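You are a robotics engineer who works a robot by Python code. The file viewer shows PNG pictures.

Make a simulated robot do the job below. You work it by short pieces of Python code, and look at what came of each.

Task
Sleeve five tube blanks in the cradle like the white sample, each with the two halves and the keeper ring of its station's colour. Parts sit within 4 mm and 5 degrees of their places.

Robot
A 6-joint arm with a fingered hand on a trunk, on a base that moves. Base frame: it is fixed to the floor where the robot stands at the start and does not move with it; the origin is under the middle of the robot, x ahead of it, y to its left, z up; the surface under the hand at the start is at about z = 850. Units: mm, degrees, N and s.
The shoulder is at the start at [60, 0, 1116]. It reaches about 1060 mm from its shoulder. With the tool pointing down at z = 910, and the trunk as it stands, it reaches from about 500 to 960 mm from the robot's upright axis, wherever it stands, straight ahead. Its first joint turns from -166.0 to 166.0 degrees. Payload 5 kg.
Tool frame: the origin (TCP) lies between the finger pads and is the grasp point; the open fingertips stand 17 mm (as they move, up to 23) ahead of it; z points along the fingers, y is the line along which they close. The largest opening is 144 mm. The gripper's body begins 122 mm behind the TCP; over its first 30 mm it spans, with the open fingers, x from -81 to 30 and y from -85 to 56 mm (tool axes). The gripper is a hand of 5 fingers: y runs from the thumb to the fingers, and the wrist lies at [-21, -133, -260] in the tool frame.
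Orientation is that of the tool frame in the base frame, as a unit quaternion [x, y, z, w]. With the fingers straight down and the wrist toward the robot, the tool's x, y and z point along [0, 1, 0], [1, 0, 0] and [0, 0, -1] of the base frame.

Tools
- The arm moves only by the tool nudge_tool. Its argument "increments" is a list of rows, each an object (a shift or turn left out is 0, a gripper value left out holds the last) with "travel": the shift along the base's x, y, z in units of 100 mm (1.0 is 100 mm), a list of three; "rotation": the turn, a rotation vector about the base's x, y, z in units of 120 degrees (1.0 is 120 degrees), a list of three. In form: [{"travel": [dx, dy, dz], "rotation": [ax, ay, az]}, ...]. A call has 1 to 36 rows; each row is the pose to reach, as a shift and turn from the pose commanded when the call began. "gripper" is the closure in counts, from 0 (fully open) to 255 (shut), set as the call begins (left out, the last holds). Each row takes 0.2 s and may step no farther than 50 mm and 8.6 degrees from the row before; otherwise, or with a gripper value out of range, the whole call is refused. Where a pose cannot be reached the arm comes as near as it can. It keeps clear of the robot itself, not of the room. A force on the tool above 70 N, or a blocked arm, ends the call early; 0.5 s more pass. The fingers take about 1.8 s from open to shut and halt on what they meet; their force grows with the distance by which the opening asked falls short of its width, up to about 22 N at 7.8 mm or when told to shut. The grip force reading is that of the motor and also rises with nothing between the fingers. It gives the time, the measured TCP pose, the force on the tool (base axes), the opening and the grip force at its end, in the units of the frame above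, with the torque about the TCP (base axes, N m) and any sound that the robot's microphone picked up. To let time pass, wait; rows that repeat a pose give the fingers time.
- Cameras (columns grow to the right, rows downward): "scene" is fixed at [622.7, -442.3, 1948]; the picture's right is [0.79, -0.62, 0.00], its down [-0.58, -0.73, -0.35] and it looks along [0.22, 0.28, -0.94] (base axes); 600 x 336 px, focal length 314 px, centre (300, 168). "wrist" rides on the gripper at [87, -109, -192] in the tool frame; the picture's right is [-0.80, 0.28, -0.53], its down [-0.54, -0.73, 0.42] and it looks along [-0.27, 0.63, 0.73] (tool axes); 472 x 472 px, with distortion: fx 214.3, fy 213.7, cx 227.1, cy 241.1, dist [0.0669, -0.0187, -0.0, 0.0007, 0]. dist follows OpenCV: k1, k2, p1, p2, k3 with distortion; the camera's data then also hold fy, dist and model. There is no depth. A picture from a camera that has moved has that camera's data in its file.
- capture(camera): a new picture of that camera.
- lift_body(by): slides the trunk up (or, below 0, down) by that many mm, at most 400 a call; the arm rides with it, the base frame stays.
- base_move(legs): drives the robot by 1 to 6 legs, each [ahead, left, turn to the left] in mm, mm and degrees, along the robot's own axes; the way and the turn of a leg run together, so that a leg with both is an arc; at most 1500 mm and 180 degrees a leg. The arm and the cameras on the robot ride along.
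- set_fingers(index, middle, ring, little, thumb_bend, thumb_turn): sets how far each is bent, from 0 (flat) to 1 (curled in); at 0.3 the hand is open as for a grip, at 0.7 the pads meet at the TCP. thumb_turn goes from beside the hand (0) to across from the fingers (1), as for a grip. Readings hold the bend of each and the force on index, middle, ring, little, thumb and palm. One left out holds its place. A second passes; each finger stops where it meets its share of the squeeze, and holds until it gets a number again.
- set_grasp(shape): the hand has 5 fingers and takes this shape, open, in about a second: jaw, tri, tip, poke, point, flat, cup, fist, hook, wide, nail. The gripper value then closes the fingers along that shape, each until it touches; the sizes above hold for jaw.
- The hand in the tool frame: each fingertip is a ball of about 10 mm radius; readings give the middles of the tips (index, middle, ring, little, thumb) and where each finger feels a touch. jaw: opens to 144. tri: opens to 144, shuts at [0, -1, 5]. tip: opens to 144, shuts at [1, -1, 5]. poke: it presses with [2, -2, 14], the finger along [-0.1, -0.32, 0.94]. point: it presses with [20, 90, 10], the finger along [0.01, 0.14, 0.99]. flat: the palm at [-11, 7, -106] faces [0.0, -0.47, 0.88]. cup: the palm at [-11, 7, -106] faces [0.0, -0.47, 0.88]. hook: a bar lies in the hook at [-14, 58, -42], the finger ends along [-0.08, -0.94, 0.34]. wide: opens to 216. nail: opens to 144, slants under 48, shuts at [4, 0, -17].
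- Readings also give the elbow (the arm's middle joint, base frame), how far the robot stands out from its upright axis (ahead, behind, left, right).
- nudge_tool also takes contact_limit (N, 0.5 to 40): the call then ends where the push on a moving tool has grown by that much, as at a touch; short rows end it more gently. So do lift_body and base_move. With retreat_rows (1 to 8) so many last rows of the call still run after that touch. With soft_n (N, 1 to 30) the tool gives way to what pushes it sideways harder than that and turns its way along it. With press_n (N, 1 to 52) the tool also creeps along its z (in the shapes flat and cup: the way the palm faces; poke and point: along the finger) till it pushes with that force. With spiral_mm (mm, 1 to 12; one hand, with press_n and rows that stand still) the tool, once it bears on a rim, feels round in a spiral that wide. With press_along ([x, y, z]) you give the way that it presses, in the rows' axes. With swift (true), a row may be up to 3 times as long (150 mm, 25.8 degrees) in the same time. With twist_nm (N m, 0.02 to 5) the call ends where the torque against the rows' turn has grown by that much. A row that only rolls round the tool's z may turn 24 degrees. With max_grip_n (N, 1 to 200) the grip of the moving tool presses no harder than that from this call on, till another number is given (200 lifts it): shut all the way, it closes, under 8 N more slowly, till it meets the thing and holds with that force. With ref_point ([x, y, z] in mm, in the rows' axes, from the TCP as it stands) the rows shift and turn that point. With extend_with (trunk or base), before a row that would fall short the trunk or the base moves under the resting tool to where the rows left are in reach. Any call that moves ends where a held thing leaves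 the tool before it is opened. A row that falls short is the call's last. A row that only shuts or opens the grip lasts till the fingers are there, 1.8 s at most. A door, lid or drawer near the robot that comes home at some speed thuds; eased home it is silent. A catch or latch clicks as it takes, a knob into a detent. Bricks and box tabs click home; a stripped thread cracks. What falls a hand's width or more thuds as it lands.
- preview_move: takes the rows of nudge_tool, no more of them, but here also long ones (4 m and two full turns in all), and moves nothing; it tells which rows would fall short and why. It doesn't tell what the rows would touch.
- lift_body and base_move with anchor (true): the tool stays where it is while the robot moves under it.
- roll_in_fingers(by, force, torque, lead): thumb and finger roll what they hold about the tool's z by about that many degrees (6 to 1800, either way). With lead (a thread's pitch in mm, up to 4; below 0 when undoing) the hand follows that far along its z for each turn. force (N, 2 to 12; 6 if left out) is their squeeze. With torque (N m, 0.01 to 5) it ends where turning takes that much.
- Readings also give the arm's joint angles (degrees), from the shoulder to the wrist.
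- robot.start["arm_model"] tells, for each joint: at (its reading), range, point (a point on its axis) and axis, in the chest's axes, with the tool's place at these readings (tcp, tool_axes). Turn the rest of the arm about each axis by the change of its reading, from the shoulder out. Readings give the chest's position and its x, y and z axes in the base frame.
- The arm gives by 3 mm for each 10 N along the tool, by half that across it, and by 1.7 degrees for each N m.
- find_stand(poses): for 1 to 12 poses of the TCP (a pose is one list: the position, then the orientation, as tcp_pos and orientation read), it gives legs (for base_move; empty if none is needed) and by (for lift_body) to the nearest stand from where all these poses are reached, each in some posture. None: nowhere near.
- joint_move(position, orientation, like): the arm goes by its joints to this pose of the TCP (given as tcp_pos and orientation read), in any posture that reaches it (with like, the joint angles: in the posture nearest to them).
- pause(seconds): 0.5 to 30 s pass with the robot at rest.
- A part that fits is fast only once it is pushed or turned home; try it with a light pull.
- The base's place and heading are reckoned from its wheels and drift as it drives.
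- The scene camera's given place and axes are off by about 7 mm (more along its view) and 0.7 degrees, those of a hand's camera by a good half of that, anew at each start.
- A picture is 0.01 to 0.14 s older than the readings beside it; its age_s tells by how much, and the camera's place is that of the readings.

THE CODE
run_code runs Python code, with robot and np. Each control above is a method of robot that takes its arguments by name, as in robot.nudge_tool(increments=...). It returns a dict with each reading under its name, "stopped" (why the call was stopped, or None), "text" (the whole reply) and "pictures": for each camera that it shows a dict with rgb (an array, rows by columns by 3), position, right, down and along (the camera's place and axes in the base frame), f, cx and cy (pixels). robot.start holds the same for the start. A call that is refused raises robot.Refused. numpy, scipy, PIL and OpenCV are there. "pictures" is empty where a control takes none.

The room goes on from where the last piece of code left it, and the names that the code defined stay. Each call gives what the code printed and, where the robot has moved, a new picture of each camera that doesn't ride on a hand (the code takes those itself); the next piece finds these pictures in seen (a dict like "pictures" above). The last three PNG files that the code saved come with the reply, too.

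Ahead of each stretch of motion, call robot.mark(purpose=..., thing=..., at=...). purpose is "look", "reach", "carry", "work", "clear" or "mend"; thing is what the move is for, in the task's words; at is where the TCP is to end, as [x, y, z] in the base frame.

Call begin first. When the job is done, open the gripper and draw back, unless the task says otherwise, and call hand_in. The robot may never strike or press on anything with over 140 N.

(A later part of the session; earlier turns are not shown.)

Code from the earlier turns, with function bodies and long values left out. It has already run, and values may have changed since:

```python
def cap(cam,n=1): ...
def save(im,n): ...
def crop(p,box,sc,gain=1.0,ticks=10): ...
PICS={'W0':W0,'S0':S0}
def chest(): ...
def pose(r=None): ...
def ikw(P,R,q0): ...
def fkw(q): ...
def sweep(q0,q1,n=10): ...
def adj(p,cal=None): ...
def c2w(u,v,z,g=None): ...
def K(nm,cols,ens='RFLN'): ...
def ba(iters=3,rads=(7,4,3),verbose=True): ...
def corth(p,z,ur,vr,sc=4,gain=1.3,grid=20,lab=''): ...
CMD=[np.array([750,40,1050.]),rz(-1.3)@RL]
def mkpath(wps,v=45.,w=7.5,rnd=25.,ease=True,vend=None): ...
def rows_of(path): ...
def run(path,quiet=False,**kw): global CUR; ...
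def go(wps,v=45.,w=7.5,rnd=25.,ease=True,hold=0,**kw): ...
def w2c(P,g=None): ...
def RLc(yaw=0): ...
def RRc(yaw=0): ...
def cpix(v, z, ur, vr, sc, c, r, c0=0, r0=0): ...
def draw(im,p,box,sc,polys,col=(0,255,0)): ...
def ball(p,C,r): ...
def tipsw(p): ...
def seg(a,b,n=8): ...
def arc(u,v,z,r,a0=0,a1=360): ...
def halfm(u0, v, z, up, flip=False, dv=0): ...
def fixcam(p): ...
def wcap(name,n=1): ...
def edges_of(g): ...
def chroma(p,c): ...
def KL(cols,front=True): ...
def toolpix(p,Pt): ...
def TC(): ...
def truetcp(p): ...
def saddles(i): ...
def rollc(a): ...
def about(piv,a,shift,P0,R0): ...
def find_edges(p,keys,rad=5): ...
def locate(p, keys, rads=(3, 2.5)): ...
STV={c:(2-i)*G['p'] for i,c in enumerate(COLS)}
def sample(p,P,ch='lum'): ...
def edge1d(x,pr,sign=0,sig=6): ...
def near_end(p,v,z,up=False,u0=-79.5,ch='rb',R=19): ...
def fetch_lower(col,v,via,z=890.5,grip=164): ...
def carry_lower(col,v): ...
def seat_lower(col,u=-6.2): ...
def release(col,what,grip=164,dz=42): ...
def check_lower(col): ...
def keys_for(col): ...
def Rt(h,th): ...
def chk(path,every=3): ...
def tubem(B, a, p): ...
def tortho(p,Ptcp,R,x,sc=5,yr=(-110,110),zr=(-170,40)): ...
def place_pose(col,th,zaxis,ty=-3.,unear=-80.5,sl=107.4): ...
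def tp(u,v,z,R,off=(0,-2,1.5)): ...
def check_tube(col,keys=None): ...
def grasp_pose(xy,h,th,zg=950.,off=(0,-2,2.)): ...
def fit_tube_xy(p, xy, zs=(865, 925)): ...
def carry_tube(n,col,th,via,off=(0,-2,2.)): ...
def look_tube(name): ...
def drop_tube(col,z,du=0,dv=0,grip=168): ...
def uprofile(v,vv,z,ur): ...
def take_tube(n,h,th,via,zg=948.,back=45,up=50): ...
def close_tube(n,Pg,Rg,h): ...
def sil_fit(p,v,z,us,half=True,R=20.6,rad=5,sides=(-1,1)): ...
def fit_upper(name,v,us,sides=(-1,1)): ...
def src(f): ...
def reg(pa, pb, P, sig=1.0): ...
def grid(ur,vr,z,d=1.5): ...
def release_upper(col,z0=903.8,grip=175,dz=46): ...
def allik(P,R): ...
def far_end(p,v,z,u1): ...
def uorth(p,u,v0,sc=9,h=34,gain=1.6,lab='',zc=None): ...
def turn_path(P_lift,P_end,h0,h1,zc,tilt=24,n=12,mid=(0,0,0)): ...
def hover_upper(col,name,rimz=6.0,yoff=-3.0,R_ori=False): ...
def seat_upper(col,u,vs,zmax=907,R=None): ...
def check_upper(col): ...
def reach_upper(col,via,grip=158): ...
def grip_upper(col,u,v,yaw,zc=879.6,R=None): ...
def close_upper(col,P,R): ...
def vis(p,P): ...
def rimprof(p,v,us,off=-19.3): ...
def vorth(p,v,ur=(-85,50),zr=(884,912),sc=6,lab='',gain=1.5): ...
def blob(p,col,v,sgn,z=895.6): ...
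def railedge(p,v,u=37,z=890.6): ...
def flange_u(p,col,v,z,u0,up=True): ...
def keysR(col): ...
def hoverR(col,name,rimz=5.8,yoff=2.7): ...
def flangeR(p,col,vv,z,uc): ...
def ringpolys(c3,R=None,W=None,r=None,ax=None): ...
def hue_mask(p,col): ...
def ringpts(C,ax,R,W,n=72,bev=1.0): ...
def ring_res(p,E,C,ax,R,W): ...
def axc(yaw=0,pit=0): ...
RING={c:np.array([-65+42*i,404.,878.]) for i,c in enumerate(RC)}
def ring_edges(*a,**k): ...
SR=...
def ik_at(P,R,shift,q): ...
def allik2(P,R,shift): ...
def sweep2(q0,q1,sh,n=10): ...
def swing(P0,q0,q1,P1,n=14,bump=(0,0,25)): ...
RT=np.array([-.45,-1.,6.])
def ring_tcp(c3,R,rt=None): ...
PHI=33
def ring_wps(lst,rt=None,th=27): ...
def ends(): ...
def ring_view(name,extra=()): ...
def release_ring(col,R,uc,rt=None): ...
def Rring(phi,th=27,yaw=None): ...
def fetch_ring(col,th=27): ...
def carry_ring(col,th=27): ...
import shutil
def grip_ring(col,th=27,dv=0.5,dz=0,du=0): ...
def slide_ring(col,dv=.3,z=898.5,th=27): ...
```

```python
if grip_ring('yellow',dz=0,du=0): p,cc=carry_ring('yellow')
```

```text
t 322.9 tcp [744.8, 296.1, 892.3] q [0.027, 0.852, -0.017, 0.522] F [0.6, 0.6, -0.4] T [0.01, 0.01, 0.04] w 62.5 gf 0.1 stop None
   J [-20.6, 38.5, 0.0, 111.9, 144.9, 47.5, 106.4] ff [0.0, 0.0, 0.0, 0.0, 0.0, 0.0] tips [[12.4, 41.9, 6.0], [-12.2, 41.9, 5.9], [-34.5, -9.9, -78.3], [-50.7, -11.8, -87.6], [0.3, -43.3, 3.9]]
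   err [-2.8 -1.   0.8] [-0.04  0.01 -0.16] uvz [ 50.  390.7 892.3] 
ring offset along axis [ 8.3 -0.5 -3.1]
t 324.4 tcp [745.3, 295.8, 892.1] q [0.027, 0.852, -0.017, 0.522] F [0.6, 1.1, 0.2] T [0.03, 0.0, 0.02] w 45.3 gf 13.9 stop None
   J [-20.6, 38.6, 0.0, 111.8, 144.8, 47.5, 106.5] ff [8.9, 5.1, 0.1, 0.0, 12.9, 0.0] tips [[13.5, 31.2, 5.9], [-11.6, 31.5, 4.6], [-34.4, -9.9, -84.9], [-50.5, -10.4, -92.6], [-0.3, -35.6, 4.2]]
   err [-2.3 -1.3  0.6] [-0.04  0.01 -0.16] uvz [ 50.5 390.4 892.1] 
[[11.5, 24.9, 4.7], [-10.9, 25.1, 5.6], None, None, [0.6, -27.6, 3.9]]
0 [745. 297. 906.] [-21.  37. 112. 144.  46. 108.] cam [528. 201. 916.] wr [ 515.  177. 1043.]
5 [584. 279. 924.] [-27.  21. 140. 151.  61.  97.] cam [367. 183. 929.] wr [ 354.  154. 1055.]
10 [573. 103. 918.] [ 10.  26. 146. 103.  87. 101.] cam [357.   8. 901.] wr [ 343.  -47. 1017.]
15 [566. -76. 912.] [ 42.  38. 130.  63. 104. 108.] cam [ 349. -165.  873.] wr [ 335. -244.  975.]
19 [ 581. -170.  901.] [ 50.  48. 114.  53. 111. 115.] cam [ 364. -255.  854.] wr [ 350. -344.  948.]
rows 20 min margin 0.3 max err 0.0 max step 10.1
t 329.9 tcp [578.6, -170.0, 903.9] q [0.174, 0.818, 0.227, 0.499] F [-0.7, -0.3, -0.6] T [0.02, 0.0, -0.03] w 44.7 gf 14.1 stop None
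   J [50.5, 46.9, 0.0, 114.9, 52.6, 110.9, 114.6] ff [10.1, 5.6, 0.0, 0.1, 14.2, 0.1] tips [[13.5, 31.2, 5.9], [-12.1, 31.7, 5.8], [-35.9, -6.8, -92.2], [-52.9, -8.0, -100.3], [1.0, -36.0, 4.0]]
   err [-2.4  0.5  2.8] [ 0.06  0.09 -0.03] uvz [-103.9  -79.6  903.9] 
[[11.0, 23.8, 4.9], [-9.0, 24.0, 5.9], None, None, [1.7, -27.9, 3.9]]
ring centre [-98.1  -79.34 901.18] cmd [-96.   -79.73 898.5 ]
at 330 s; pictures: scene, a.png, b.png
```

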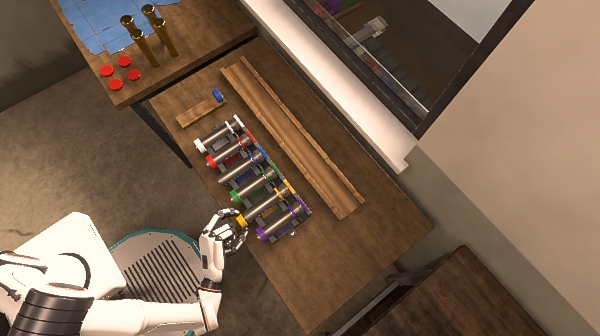

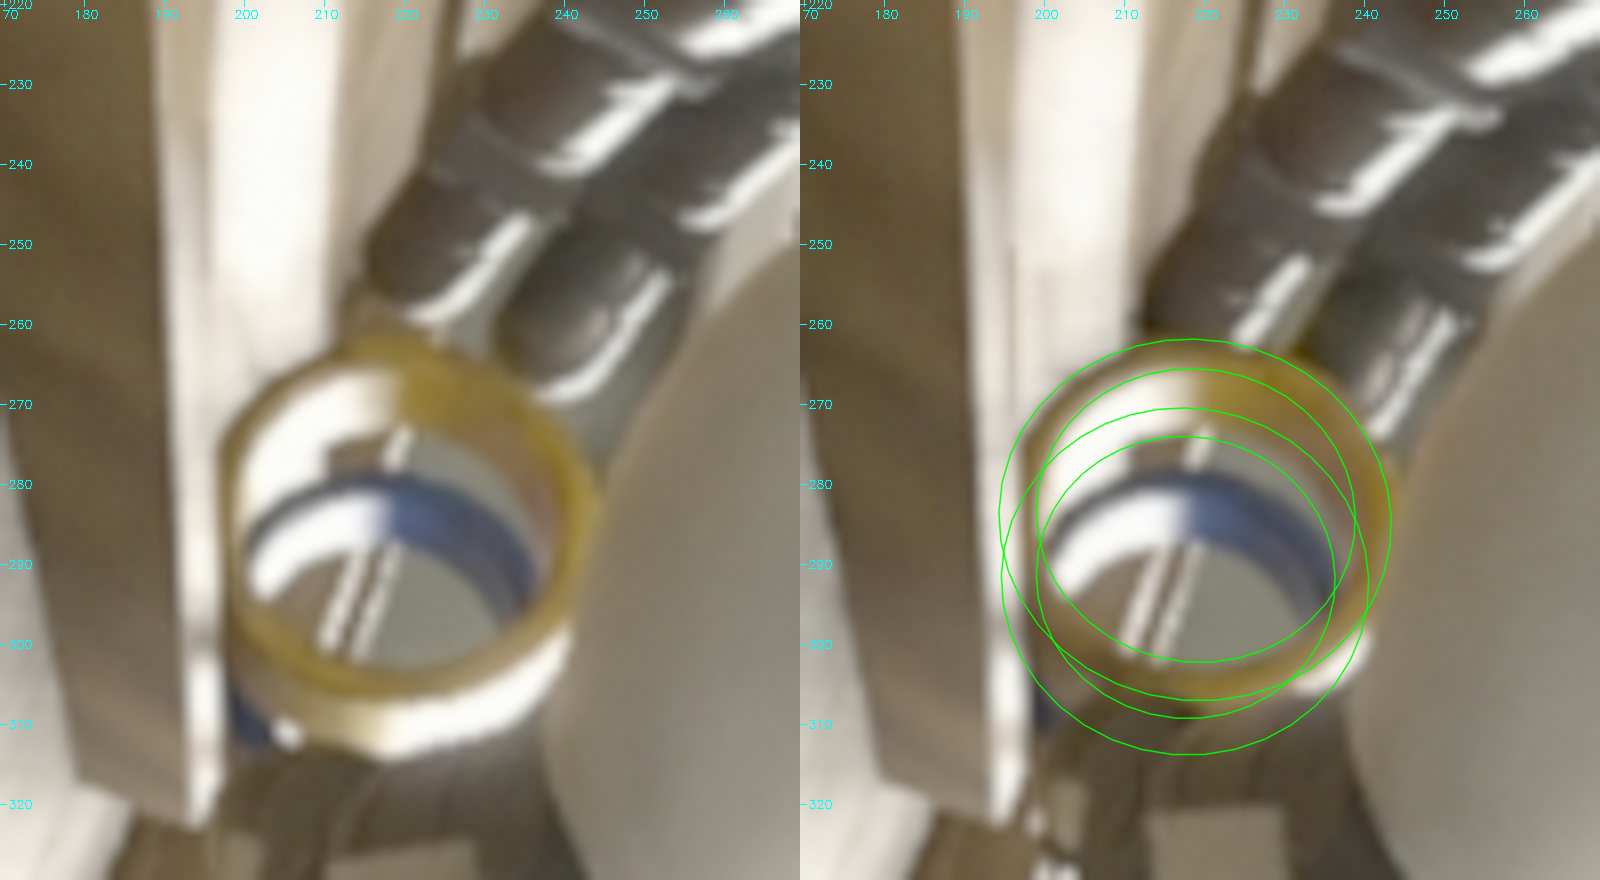

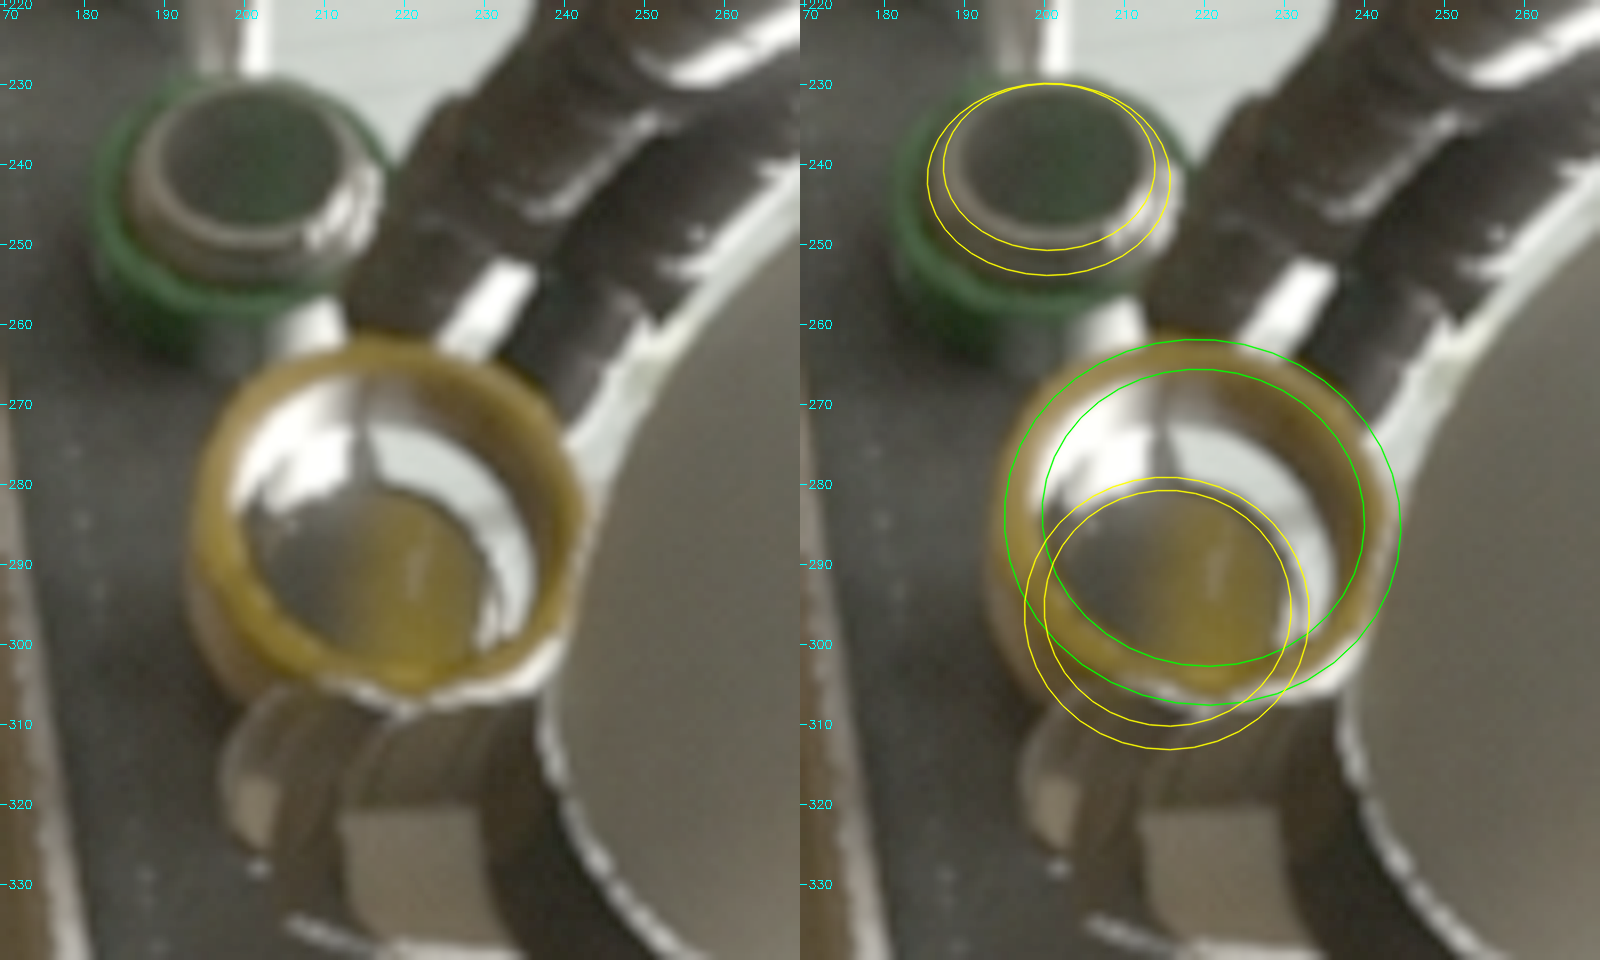

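```python
R=Rring(PHI); v=STV['yellow']
r=go([(ring_tcp((-93,v-.1,897.9),R),R)],v=2,ease=False,contact_limit=2.5)
p,cc=ring_view('ir_yellow')
```

```text
t 330.6 tcp [583.2, -172.8, 901.8] q [0.173, 0.819, 0.227, 0.499] F [-0.1, 0.3, -1.0] T [0.02, 0.03, 0.01] w 44.7 gf 13.9 stop None
   J [50.2, 47.3, 0.0, 114.3, 52.9, 110.8, 114.8] ff [10.2, 5.8, 0.0, 0.0, 14.2, 0.1] tips [[13.5, 31.2, 5.9], [-12.1, 31.7, 5.8], [-35.9, -6.8, -92.2], [-52.9, -8.0, -100.3], [1.0, -36.0, 4.0]]
   err [-0.8 -1.8  1.3] [-0.03  0.12  0.08] uvz [-99.3 -82.3 901.8] 
ring centre [-94.13 -81.48 899.44] cmd [-93.   -80.13 897.9 ]
at 331 s; pictures: scene, b.png
```

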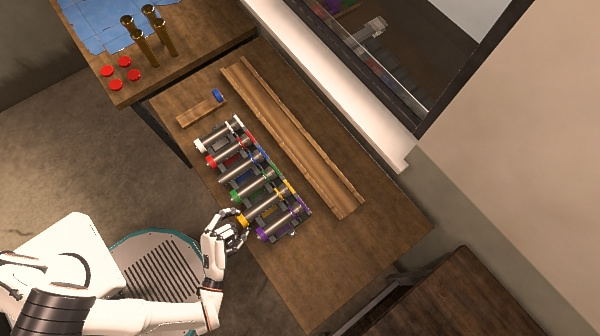

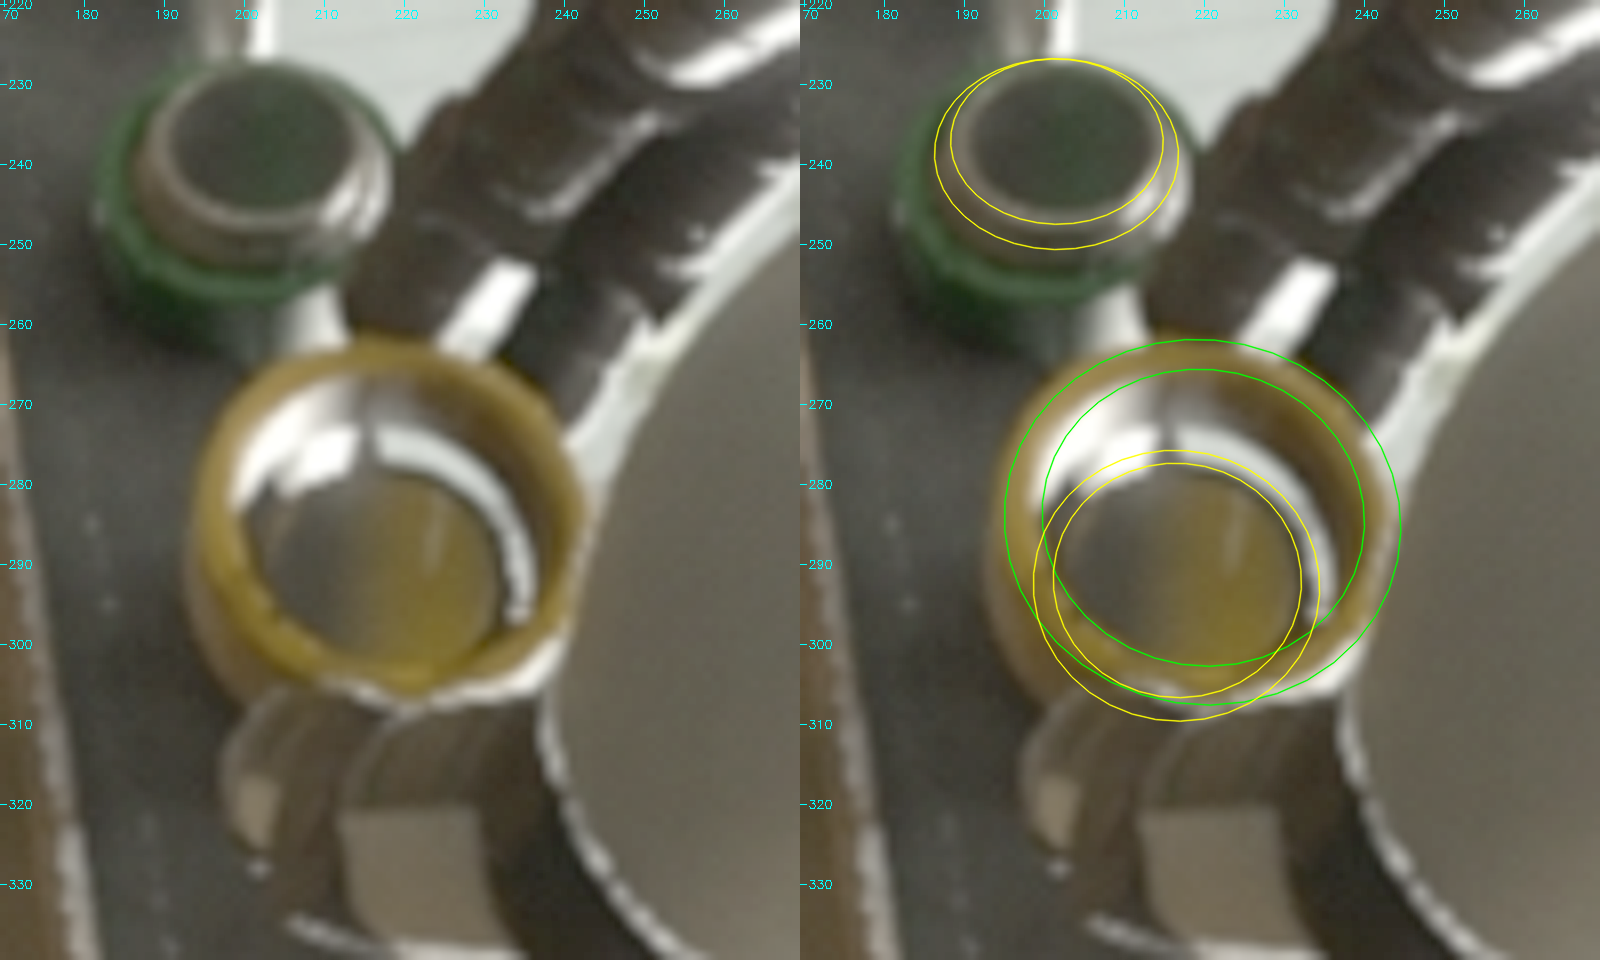

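```python
r=go([(ring_tcp((-61,v+.4,898.4),R),R)],v=4,ease=False,contact_limit=4.5); print(r.get('touch'))
if r['stopped']:
    uc=w2c(CMD[0]+CMD[1]@RT)[0]; CMD[1]=R; CMD[0]=ring_tcp((uc+.8,v+.4,898.4),R)
p,cc=ring_view('sr_yellow')
```

```text
t 333.1 tcp [610.8, -171.5, 901.9] q [0.173, 0.818, 0.225, 0.5] F [-1.0, -0.2, 0.2] T [-0.05, 0.01, -0.03] w 45.4 gf 14.0 stop stopped in row 9: the force on the tool changed by as much as was asked; the commanded pose now lies on the row's line, as far along as the tool got
   J [47.7, 48.7, 0.0, 110.9, 56.0, 109.5, 117.5] ff [10.5, 6.1, 0.0, 0.1, 15.4, 0.0] tips [[13.5, 31.2, 5.9], [-12.1, 31.7, 5.8], [-35.9, -6.8, -92.2], [-52.9, -8.0, -100.3], [-0.1, -36.9, 4.4]]
   TEXT: time_s: 333.1 | stopped in row 9: the force on the tool changed by as much as was asked; the commanded pose now lies on the row's line, as far along as the tool got
   err [-5.2 -0.2  0.9] [-0.21  0.01 -0.08] uvz [-71.7 -80.2 901.9] 
[[11.5, 23.5, 5.2], [-9.2, 23.2, 5.7], None, None, [1.4, -27.6, 4.7]]
ring centre [-66.47 -80.52 898.72] cmd [-65.4  -79.63 898.4 ]
at 333 s; pictures: scene, b.png
```

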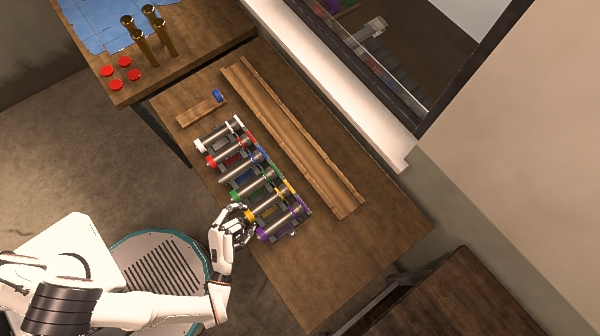

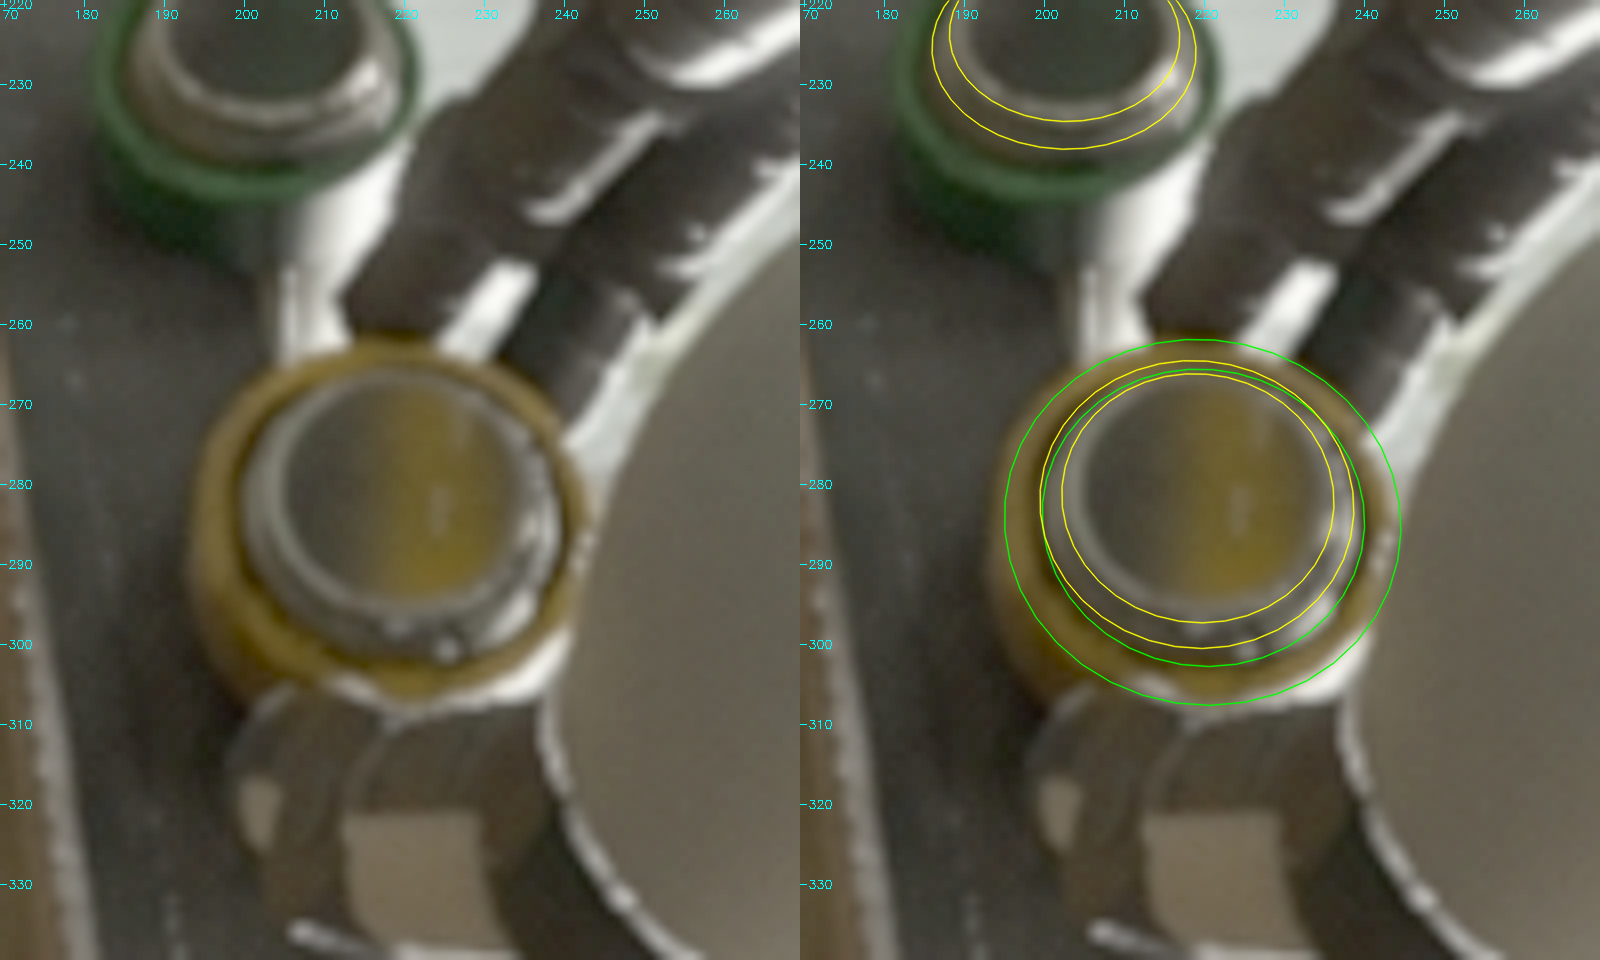

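```python
def release_ring(col,R,uc,rt=None,grip=153):
    v=STV[col]; c=w2c(CMD[0]+CMD[1]@RT)
    robot.mark(purpose='clear',thing=col+' keeper ring',at=ring_tcp((-108,v,900),R,rt).round().tolist())
    path=[(ring_tcp((uc+d,c[1],c[2]+dz),R,rt),R) for d,dz in ((0,0),(0,0),(-4,0),(-15,0),(-32,.5),(-41,1.5))]
    r=run(path,gripper=grip)
    p=wcap('cr_'+col)
    box=(170,220,270,340); a=crop(p,box,8,1.8); b=a.copy(); draw(b,p,box,8,ringpolys((-65.35,v,896.6),r=21.4)); draw(b,p,box,8,ends(),(255,255,0)); save(np.hstack([a,b]),'b.png')
    s=cap('scene'); PICS['Sr_'+col]=s; box=(180,120,310,260); im=crop(s,box,7,1.2); draw(im,s,box,7,ringpolys((-65.35,v,897.2))[::2]+ringpolys(SR)[::2]); save(im,'c.png')
    return r
r=release_ring('yellow',Rring(PHI),-65.8)
r=fetch_ring('blue')
```

```text
t 335.8 tcp [567.7, -170.7, 902.0] q [0.174, 0.818, 0.226, 0.5] F [0.3, 0.4, -0.2] T [0.02, -0.01, -0.01] w 56.7 gf 0.0 stop None
   J [51.5, 46.8, 0.0, 115.9, 51.5, 111.3, 113.4] ff [0.0, 0.1, 0.1, 0.0, 0.0, 0.1] tips [[12.5, 39.4, 5.7], [-11.9, 39.5, 6.5], [-36.2, -9.8, -79.8], [-52.1, -11.2, -88.5], [0.2, -40.0, 3.8]]
   err [-2.5 -0.6 -0.5] [-0.06  0.02 -0.12] uvz [-114.8  -80.6  902. ] 
0 [ 570. -155.  905.] [ 50.  45. 119.  53. 110. 113.] cam [ 354. -240.  859.] wr [ 339. -327.  954.]
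4 [574. -21. 911.] [ 33.  34. 136.  75.  97. 105.] cam [ 357. -113.  881.] wr [ 343. -183.  990.]
8 [578. 118. 915.] [  6.  25. 146. 109.  83. 100.] cam [361.  22. 903.] wr [ 347.  -27. 1022.]
12 [587. 256. 917.] [-23.  22. 141. 147.  63.  97.] cam [370. 160. 922.] wr [ 357.  132. 1048.]
16 [695. 297. 902.] [-23.  33. 121. 149.  51. 102.] cam [478. 201. 912.] wr [ 465.  178. 1039.]
19 [765. 296. 892.] [-20.  41. 108. 143.  45. 109.] cam [549. 200. 902.] wr [ 536.  177. 1029.]
rows 20 min margin 0.8 max err 0.0 max step 9.9
t 341.3 tcp [763.5, 293.5, 892.3] q [0.024, 0.852, -0.016, 0.523] F [-0.5, -0.4, -0.1] T [-0.01, 0.02, -0.01] w 62.6 gf 0.0 stop None
   J [-19.6, 40.1, 0.0, 108.8, 142.8, 46.0, 108.5] ff [0.1, 0.1, 0.0, 0.0, 0.0, 0.0] tips [[13.0, 42.1, 5.6], [-11.2, 43.3, 6.1], [-36.2, -9.8, -79.8], [-52.1, -11.2, -88.5], [0.3, -43.3, 4.2]]
   err [-2.  -2.7  0.2] [-0.13 -0.08  0.19] uvz [ 68.8 388.6 892.3]
at 341 s; pictures: scene, b.png, c.png, a.png
```

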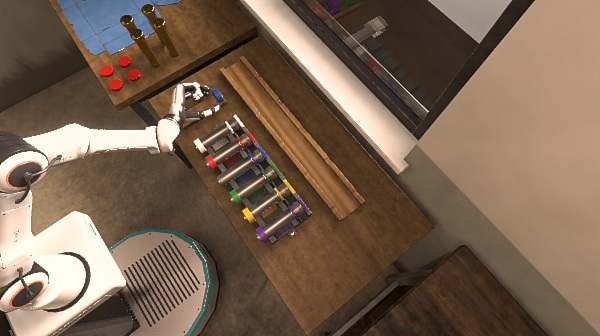

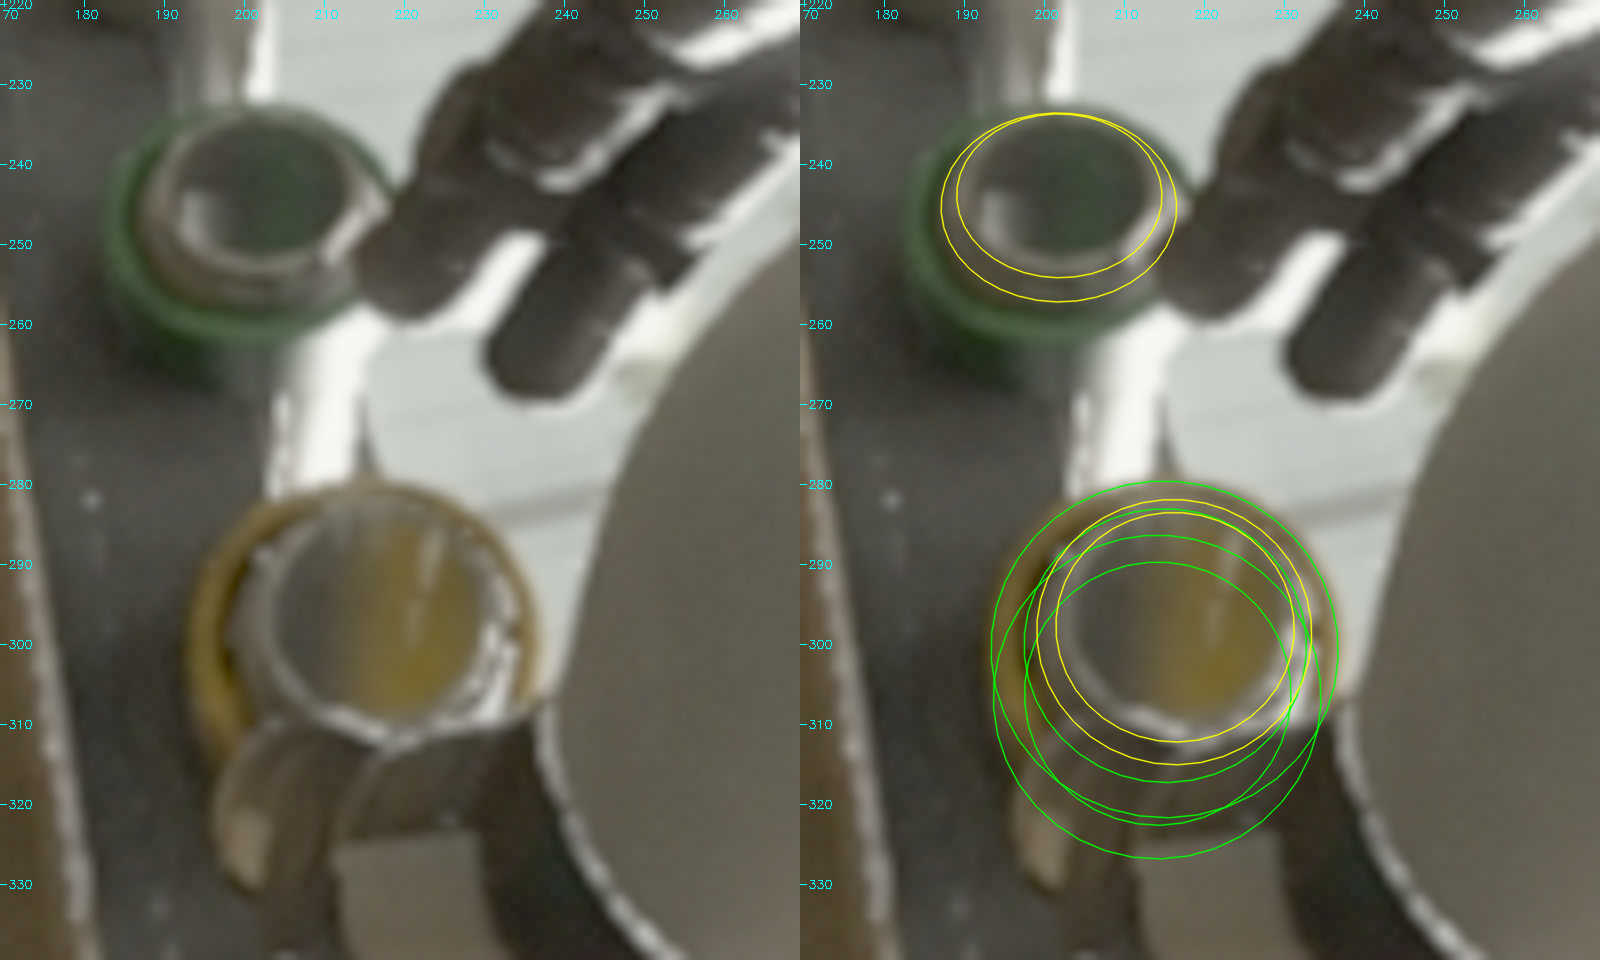

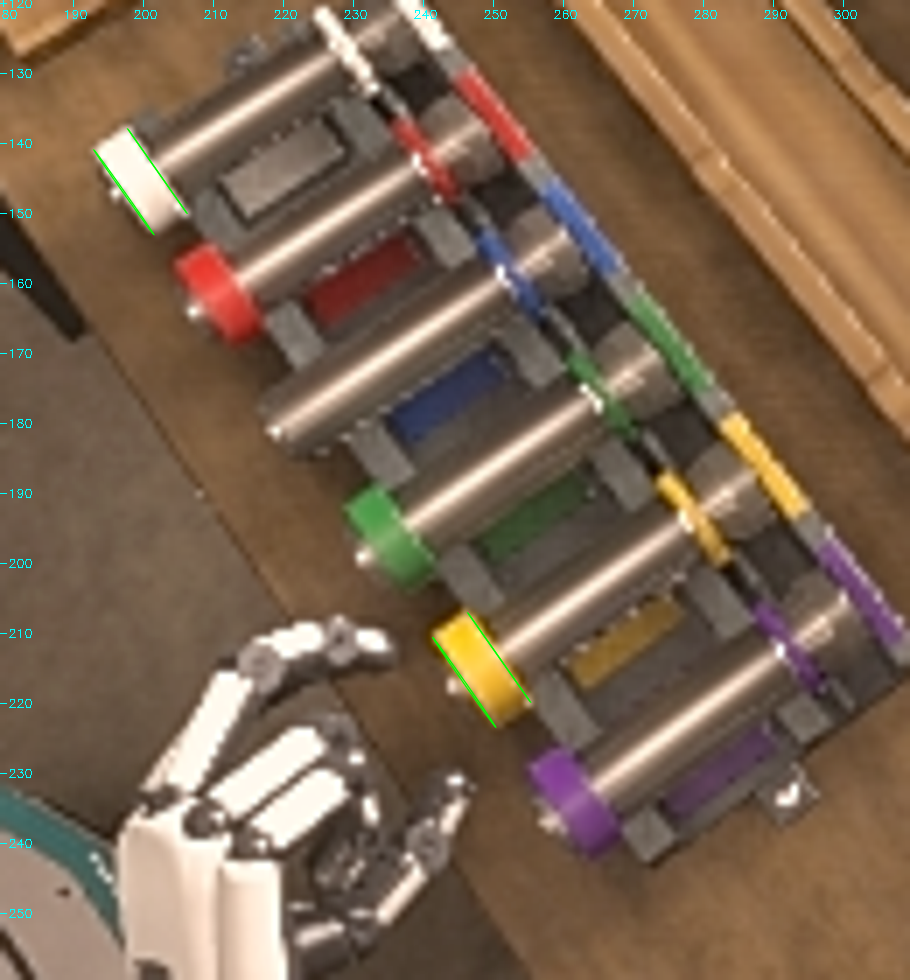

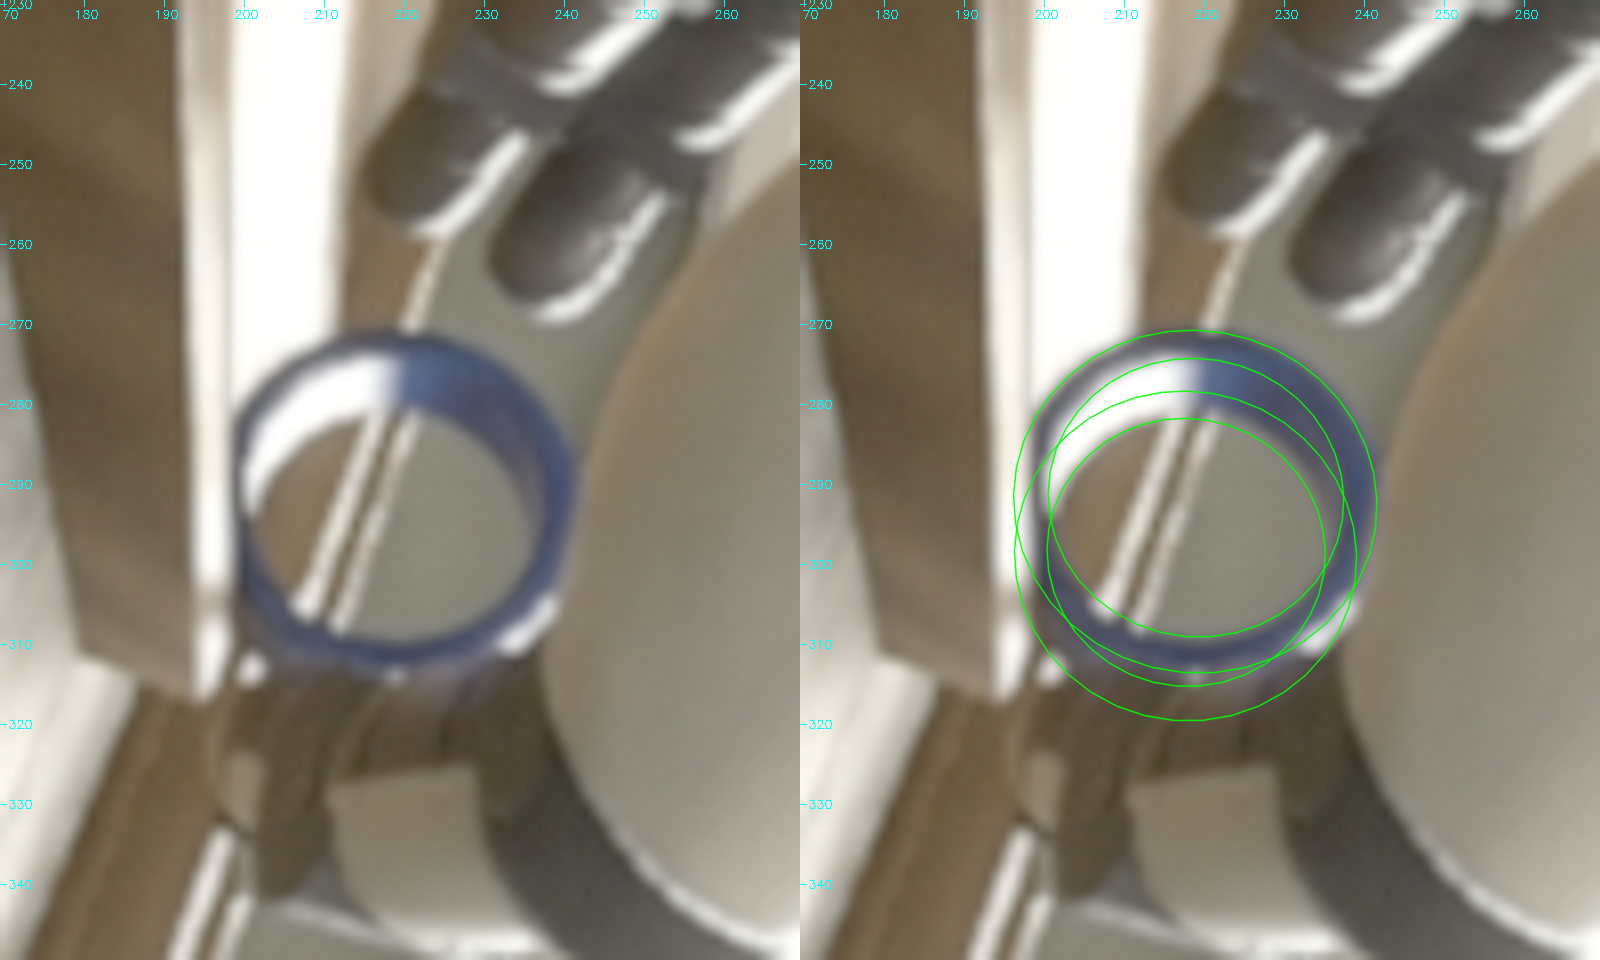

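```python
if grip_ring('blue',dv=1.6,dz=0,du=1.2): p,cc=carry_ring('blue')
```

```text
t 342.7 tcp [787.4, 296.3, 891.0] q [0.024, 0.852, -0.017, 0.523] F [0.7, -0.4, -0.1] T [0.01, 0.07, 0.0] w 62.6 gf 0.1 stop None
   J [-18.9, 42.5, 0.0, 104.1, 141.2, 43.8, 111.3] ff [0.1, 0.0, 0.1, 0.1, 0.0, 0.1] tips [[13.0, 42.1, 5.6], [-11.2, 43.3, 6.1], [-36.2, -9.8, -79.8], [-52.1, -11.2, -88.5], [0.3, -43.3, 4.2]]
   err [-1.3 -0.9 -0.6] [-0.23 -0.08  0.13] uvz [ 92.6 392.  891. ] 
ring offset along axis [ 6.4 -1.7 -0.8]
t 344.6 tcp [787.5, 296.2, 891.0] q [0.024, 0.852, -0.017, 0.523] F [-0.6, -0.1, 0.2] T [0.03, -0.01, -0.04] w 45.1 gf 14.2 stop None
   J [-18.9, 42.5, 0.0, 104.1, 141.2, 43.9, 111.3] ff [6.8, 6.7, 0.1, 0.0, 13.5, 0.0] tips [[11.9, 31.3, 6.7], [-12.1, 32.7, 5.5], [-34.8, -10.1, -89.9], [-51.9, -9.7, -98.2], [0.1, -37.1, 3.3]]
   err [-1.2 -1.  -0.6] [-0.23 -0.08  0.13] uvz [ 92.7 391.9 891. ] 
[[12.3, 24.0, 5.1], [-10.1, 24.8, 7.1], None, None, [1.0, -27.8, 3.9]]
0 [785. 296. 906.] [-19.  40. 105. 141.  43. 113.] cam [568. 200. 916.] wr [ 555.  177. 1043.]
5 [619. 290. 922.] [-26.  24. 134. 151.  57.  98.] cam [402. 194. 929.] wr [ 389.  167. 1055.]
10 [574. 152. 917.] [  2.  27. 146. 110.  90.  99.] cam [357.  58. 895.] wr [ 343.   -4. 1008.]
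15 [575. -10. 901.] [ 34.  42. 133.  70. 109. 102.] cam [359. -95. 854.] wr [ 344. -183.  948.]
16 [585. -10. 901.] [ 33.  42. 132.  71. 108. 104.] cam [369. -95. 854.] wr [ 354. -184.  948.]
rows 17 min margin 0.8 max err 0.0 max step 11.2
t 349.2 tcp [582.4, -10.9, 900.2] q [0.174, 0.817, 0.225, 0.501] F [-2.9, -0.3, -1.5] T [-0.01, -0.05, -0.02] w 44.6 gf 14.4 stop None
   J [32.9, 42.2, 0.0, 132.1, 71.5, 108.0, 103.2] ff [9.8, 5.0, 0.1, 0.1, 13.8, 0.0] tips [[12.8, 31.5, 6.4], [-13.6, 29.7, 5.1], [-35.8, -6.4, -92.7], [-52.2, -7.3, -99.9], [-0.4, -35.5, 4.5]]
   err [-2.8 -0.4 -0.9] [-0.14 -0.11 -0.22] uvz [-104.3   79.6  900.2] 
[[11.5, 25.1, 5.5], [-9.5, 22.0, 6.2], None, None, [0.9, -28.4, 3.4]]
ring centre [-98.08  79.83 897.02] cmd [-96.    80.33 898.5 ]
at 349 s; pictures: scene, a.png, b.png
```

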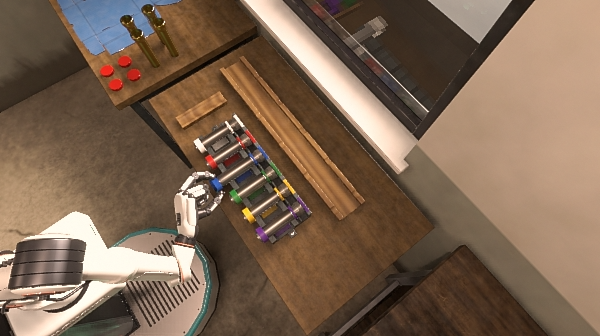

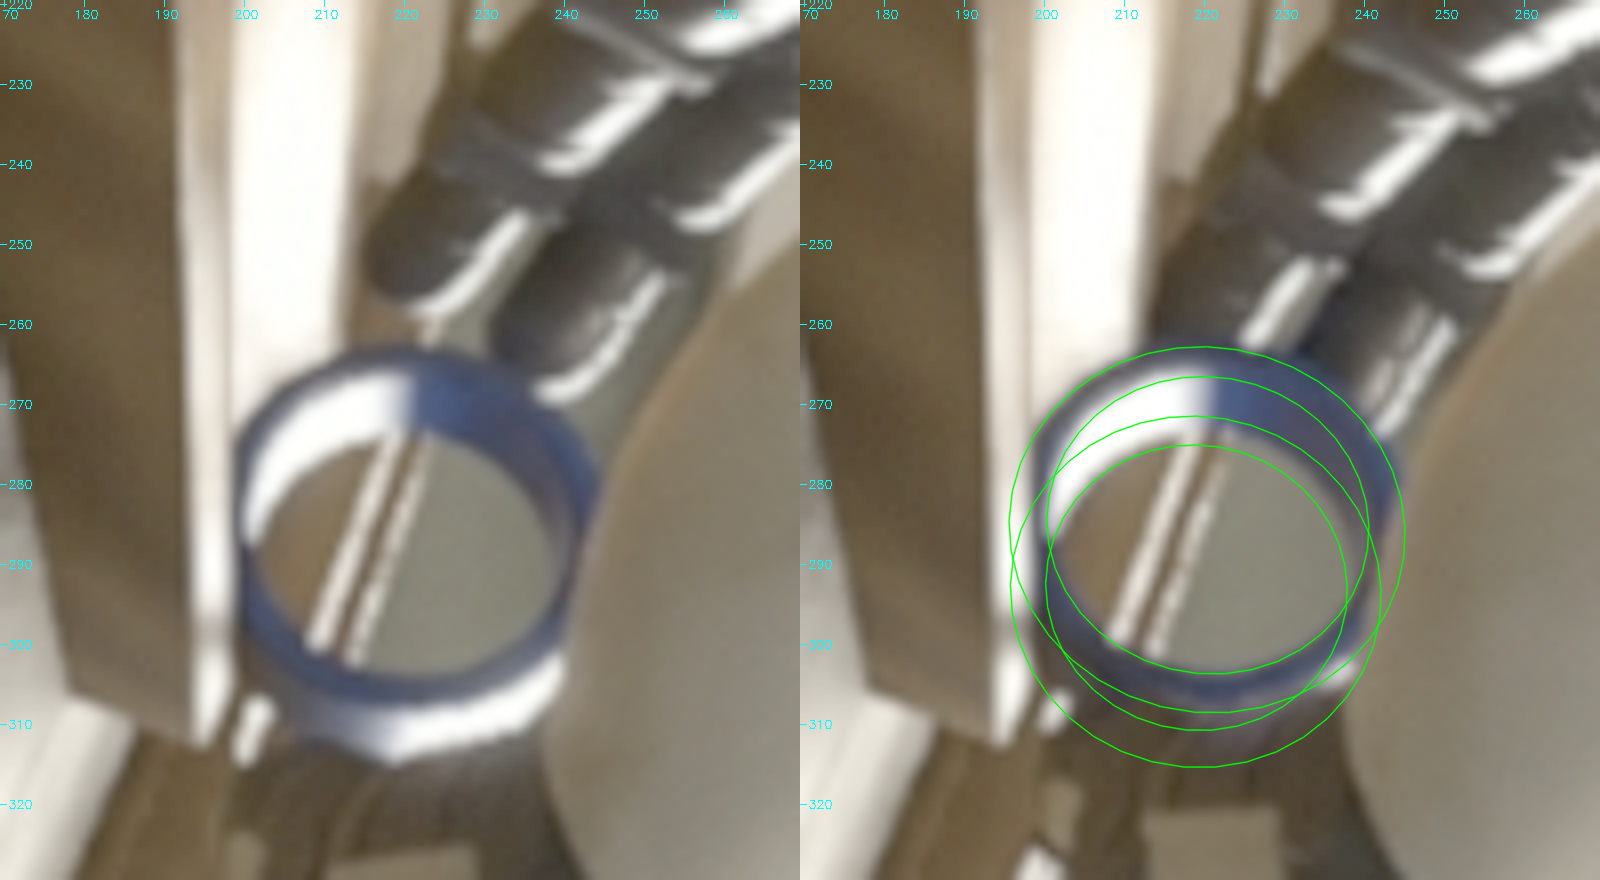

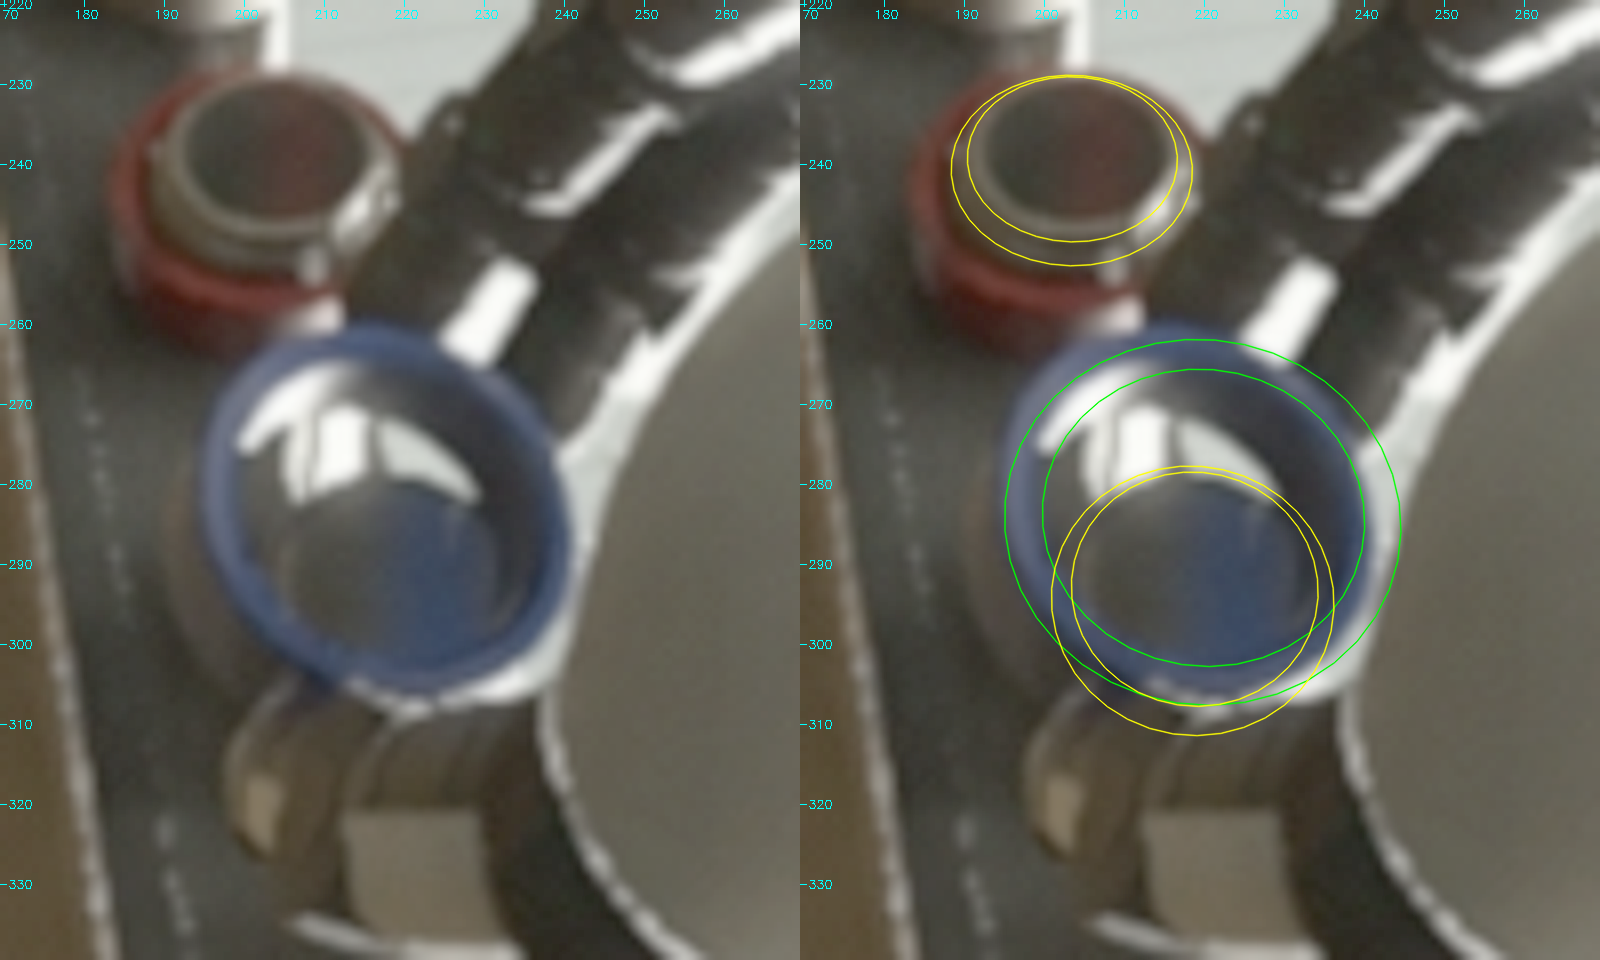

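```python
def circ3(C,ax,r,n=60):
    ax=ax/np.linalg.norm(ax); e1=np.cross(ax,[0,0,1.]); e1/=np.linalg.norm(e1); e2=np.cross(ax,e1); t=np.linspace(0,2*np.pi,n)
    return C+r*(np.outer(np.cos(t),e1)+np.outer(np.sin(t),e2))
def ringp(C,ax,R=26.0,r=21.8,W=20,b=.7): return [circ3(C-ax*(W/2-b),ax,R),circ3(C-ax*(W/2-b),ax,r),circ3(C+ax*(W/2-b),ax,R),circ3(C+ax*(W/2-b),ax,r+.5)]
p=PICS['hr_blue']
box=(185,252,250,317); a=crop(p,box,14,1.8,ticks=5); save(a,'a.png')
s=cap('scene'); save(crop(s,(190,140,280,220),11,1.3),'b.png')
```

```text
at 349 s; pictures: a.png, b.png
```

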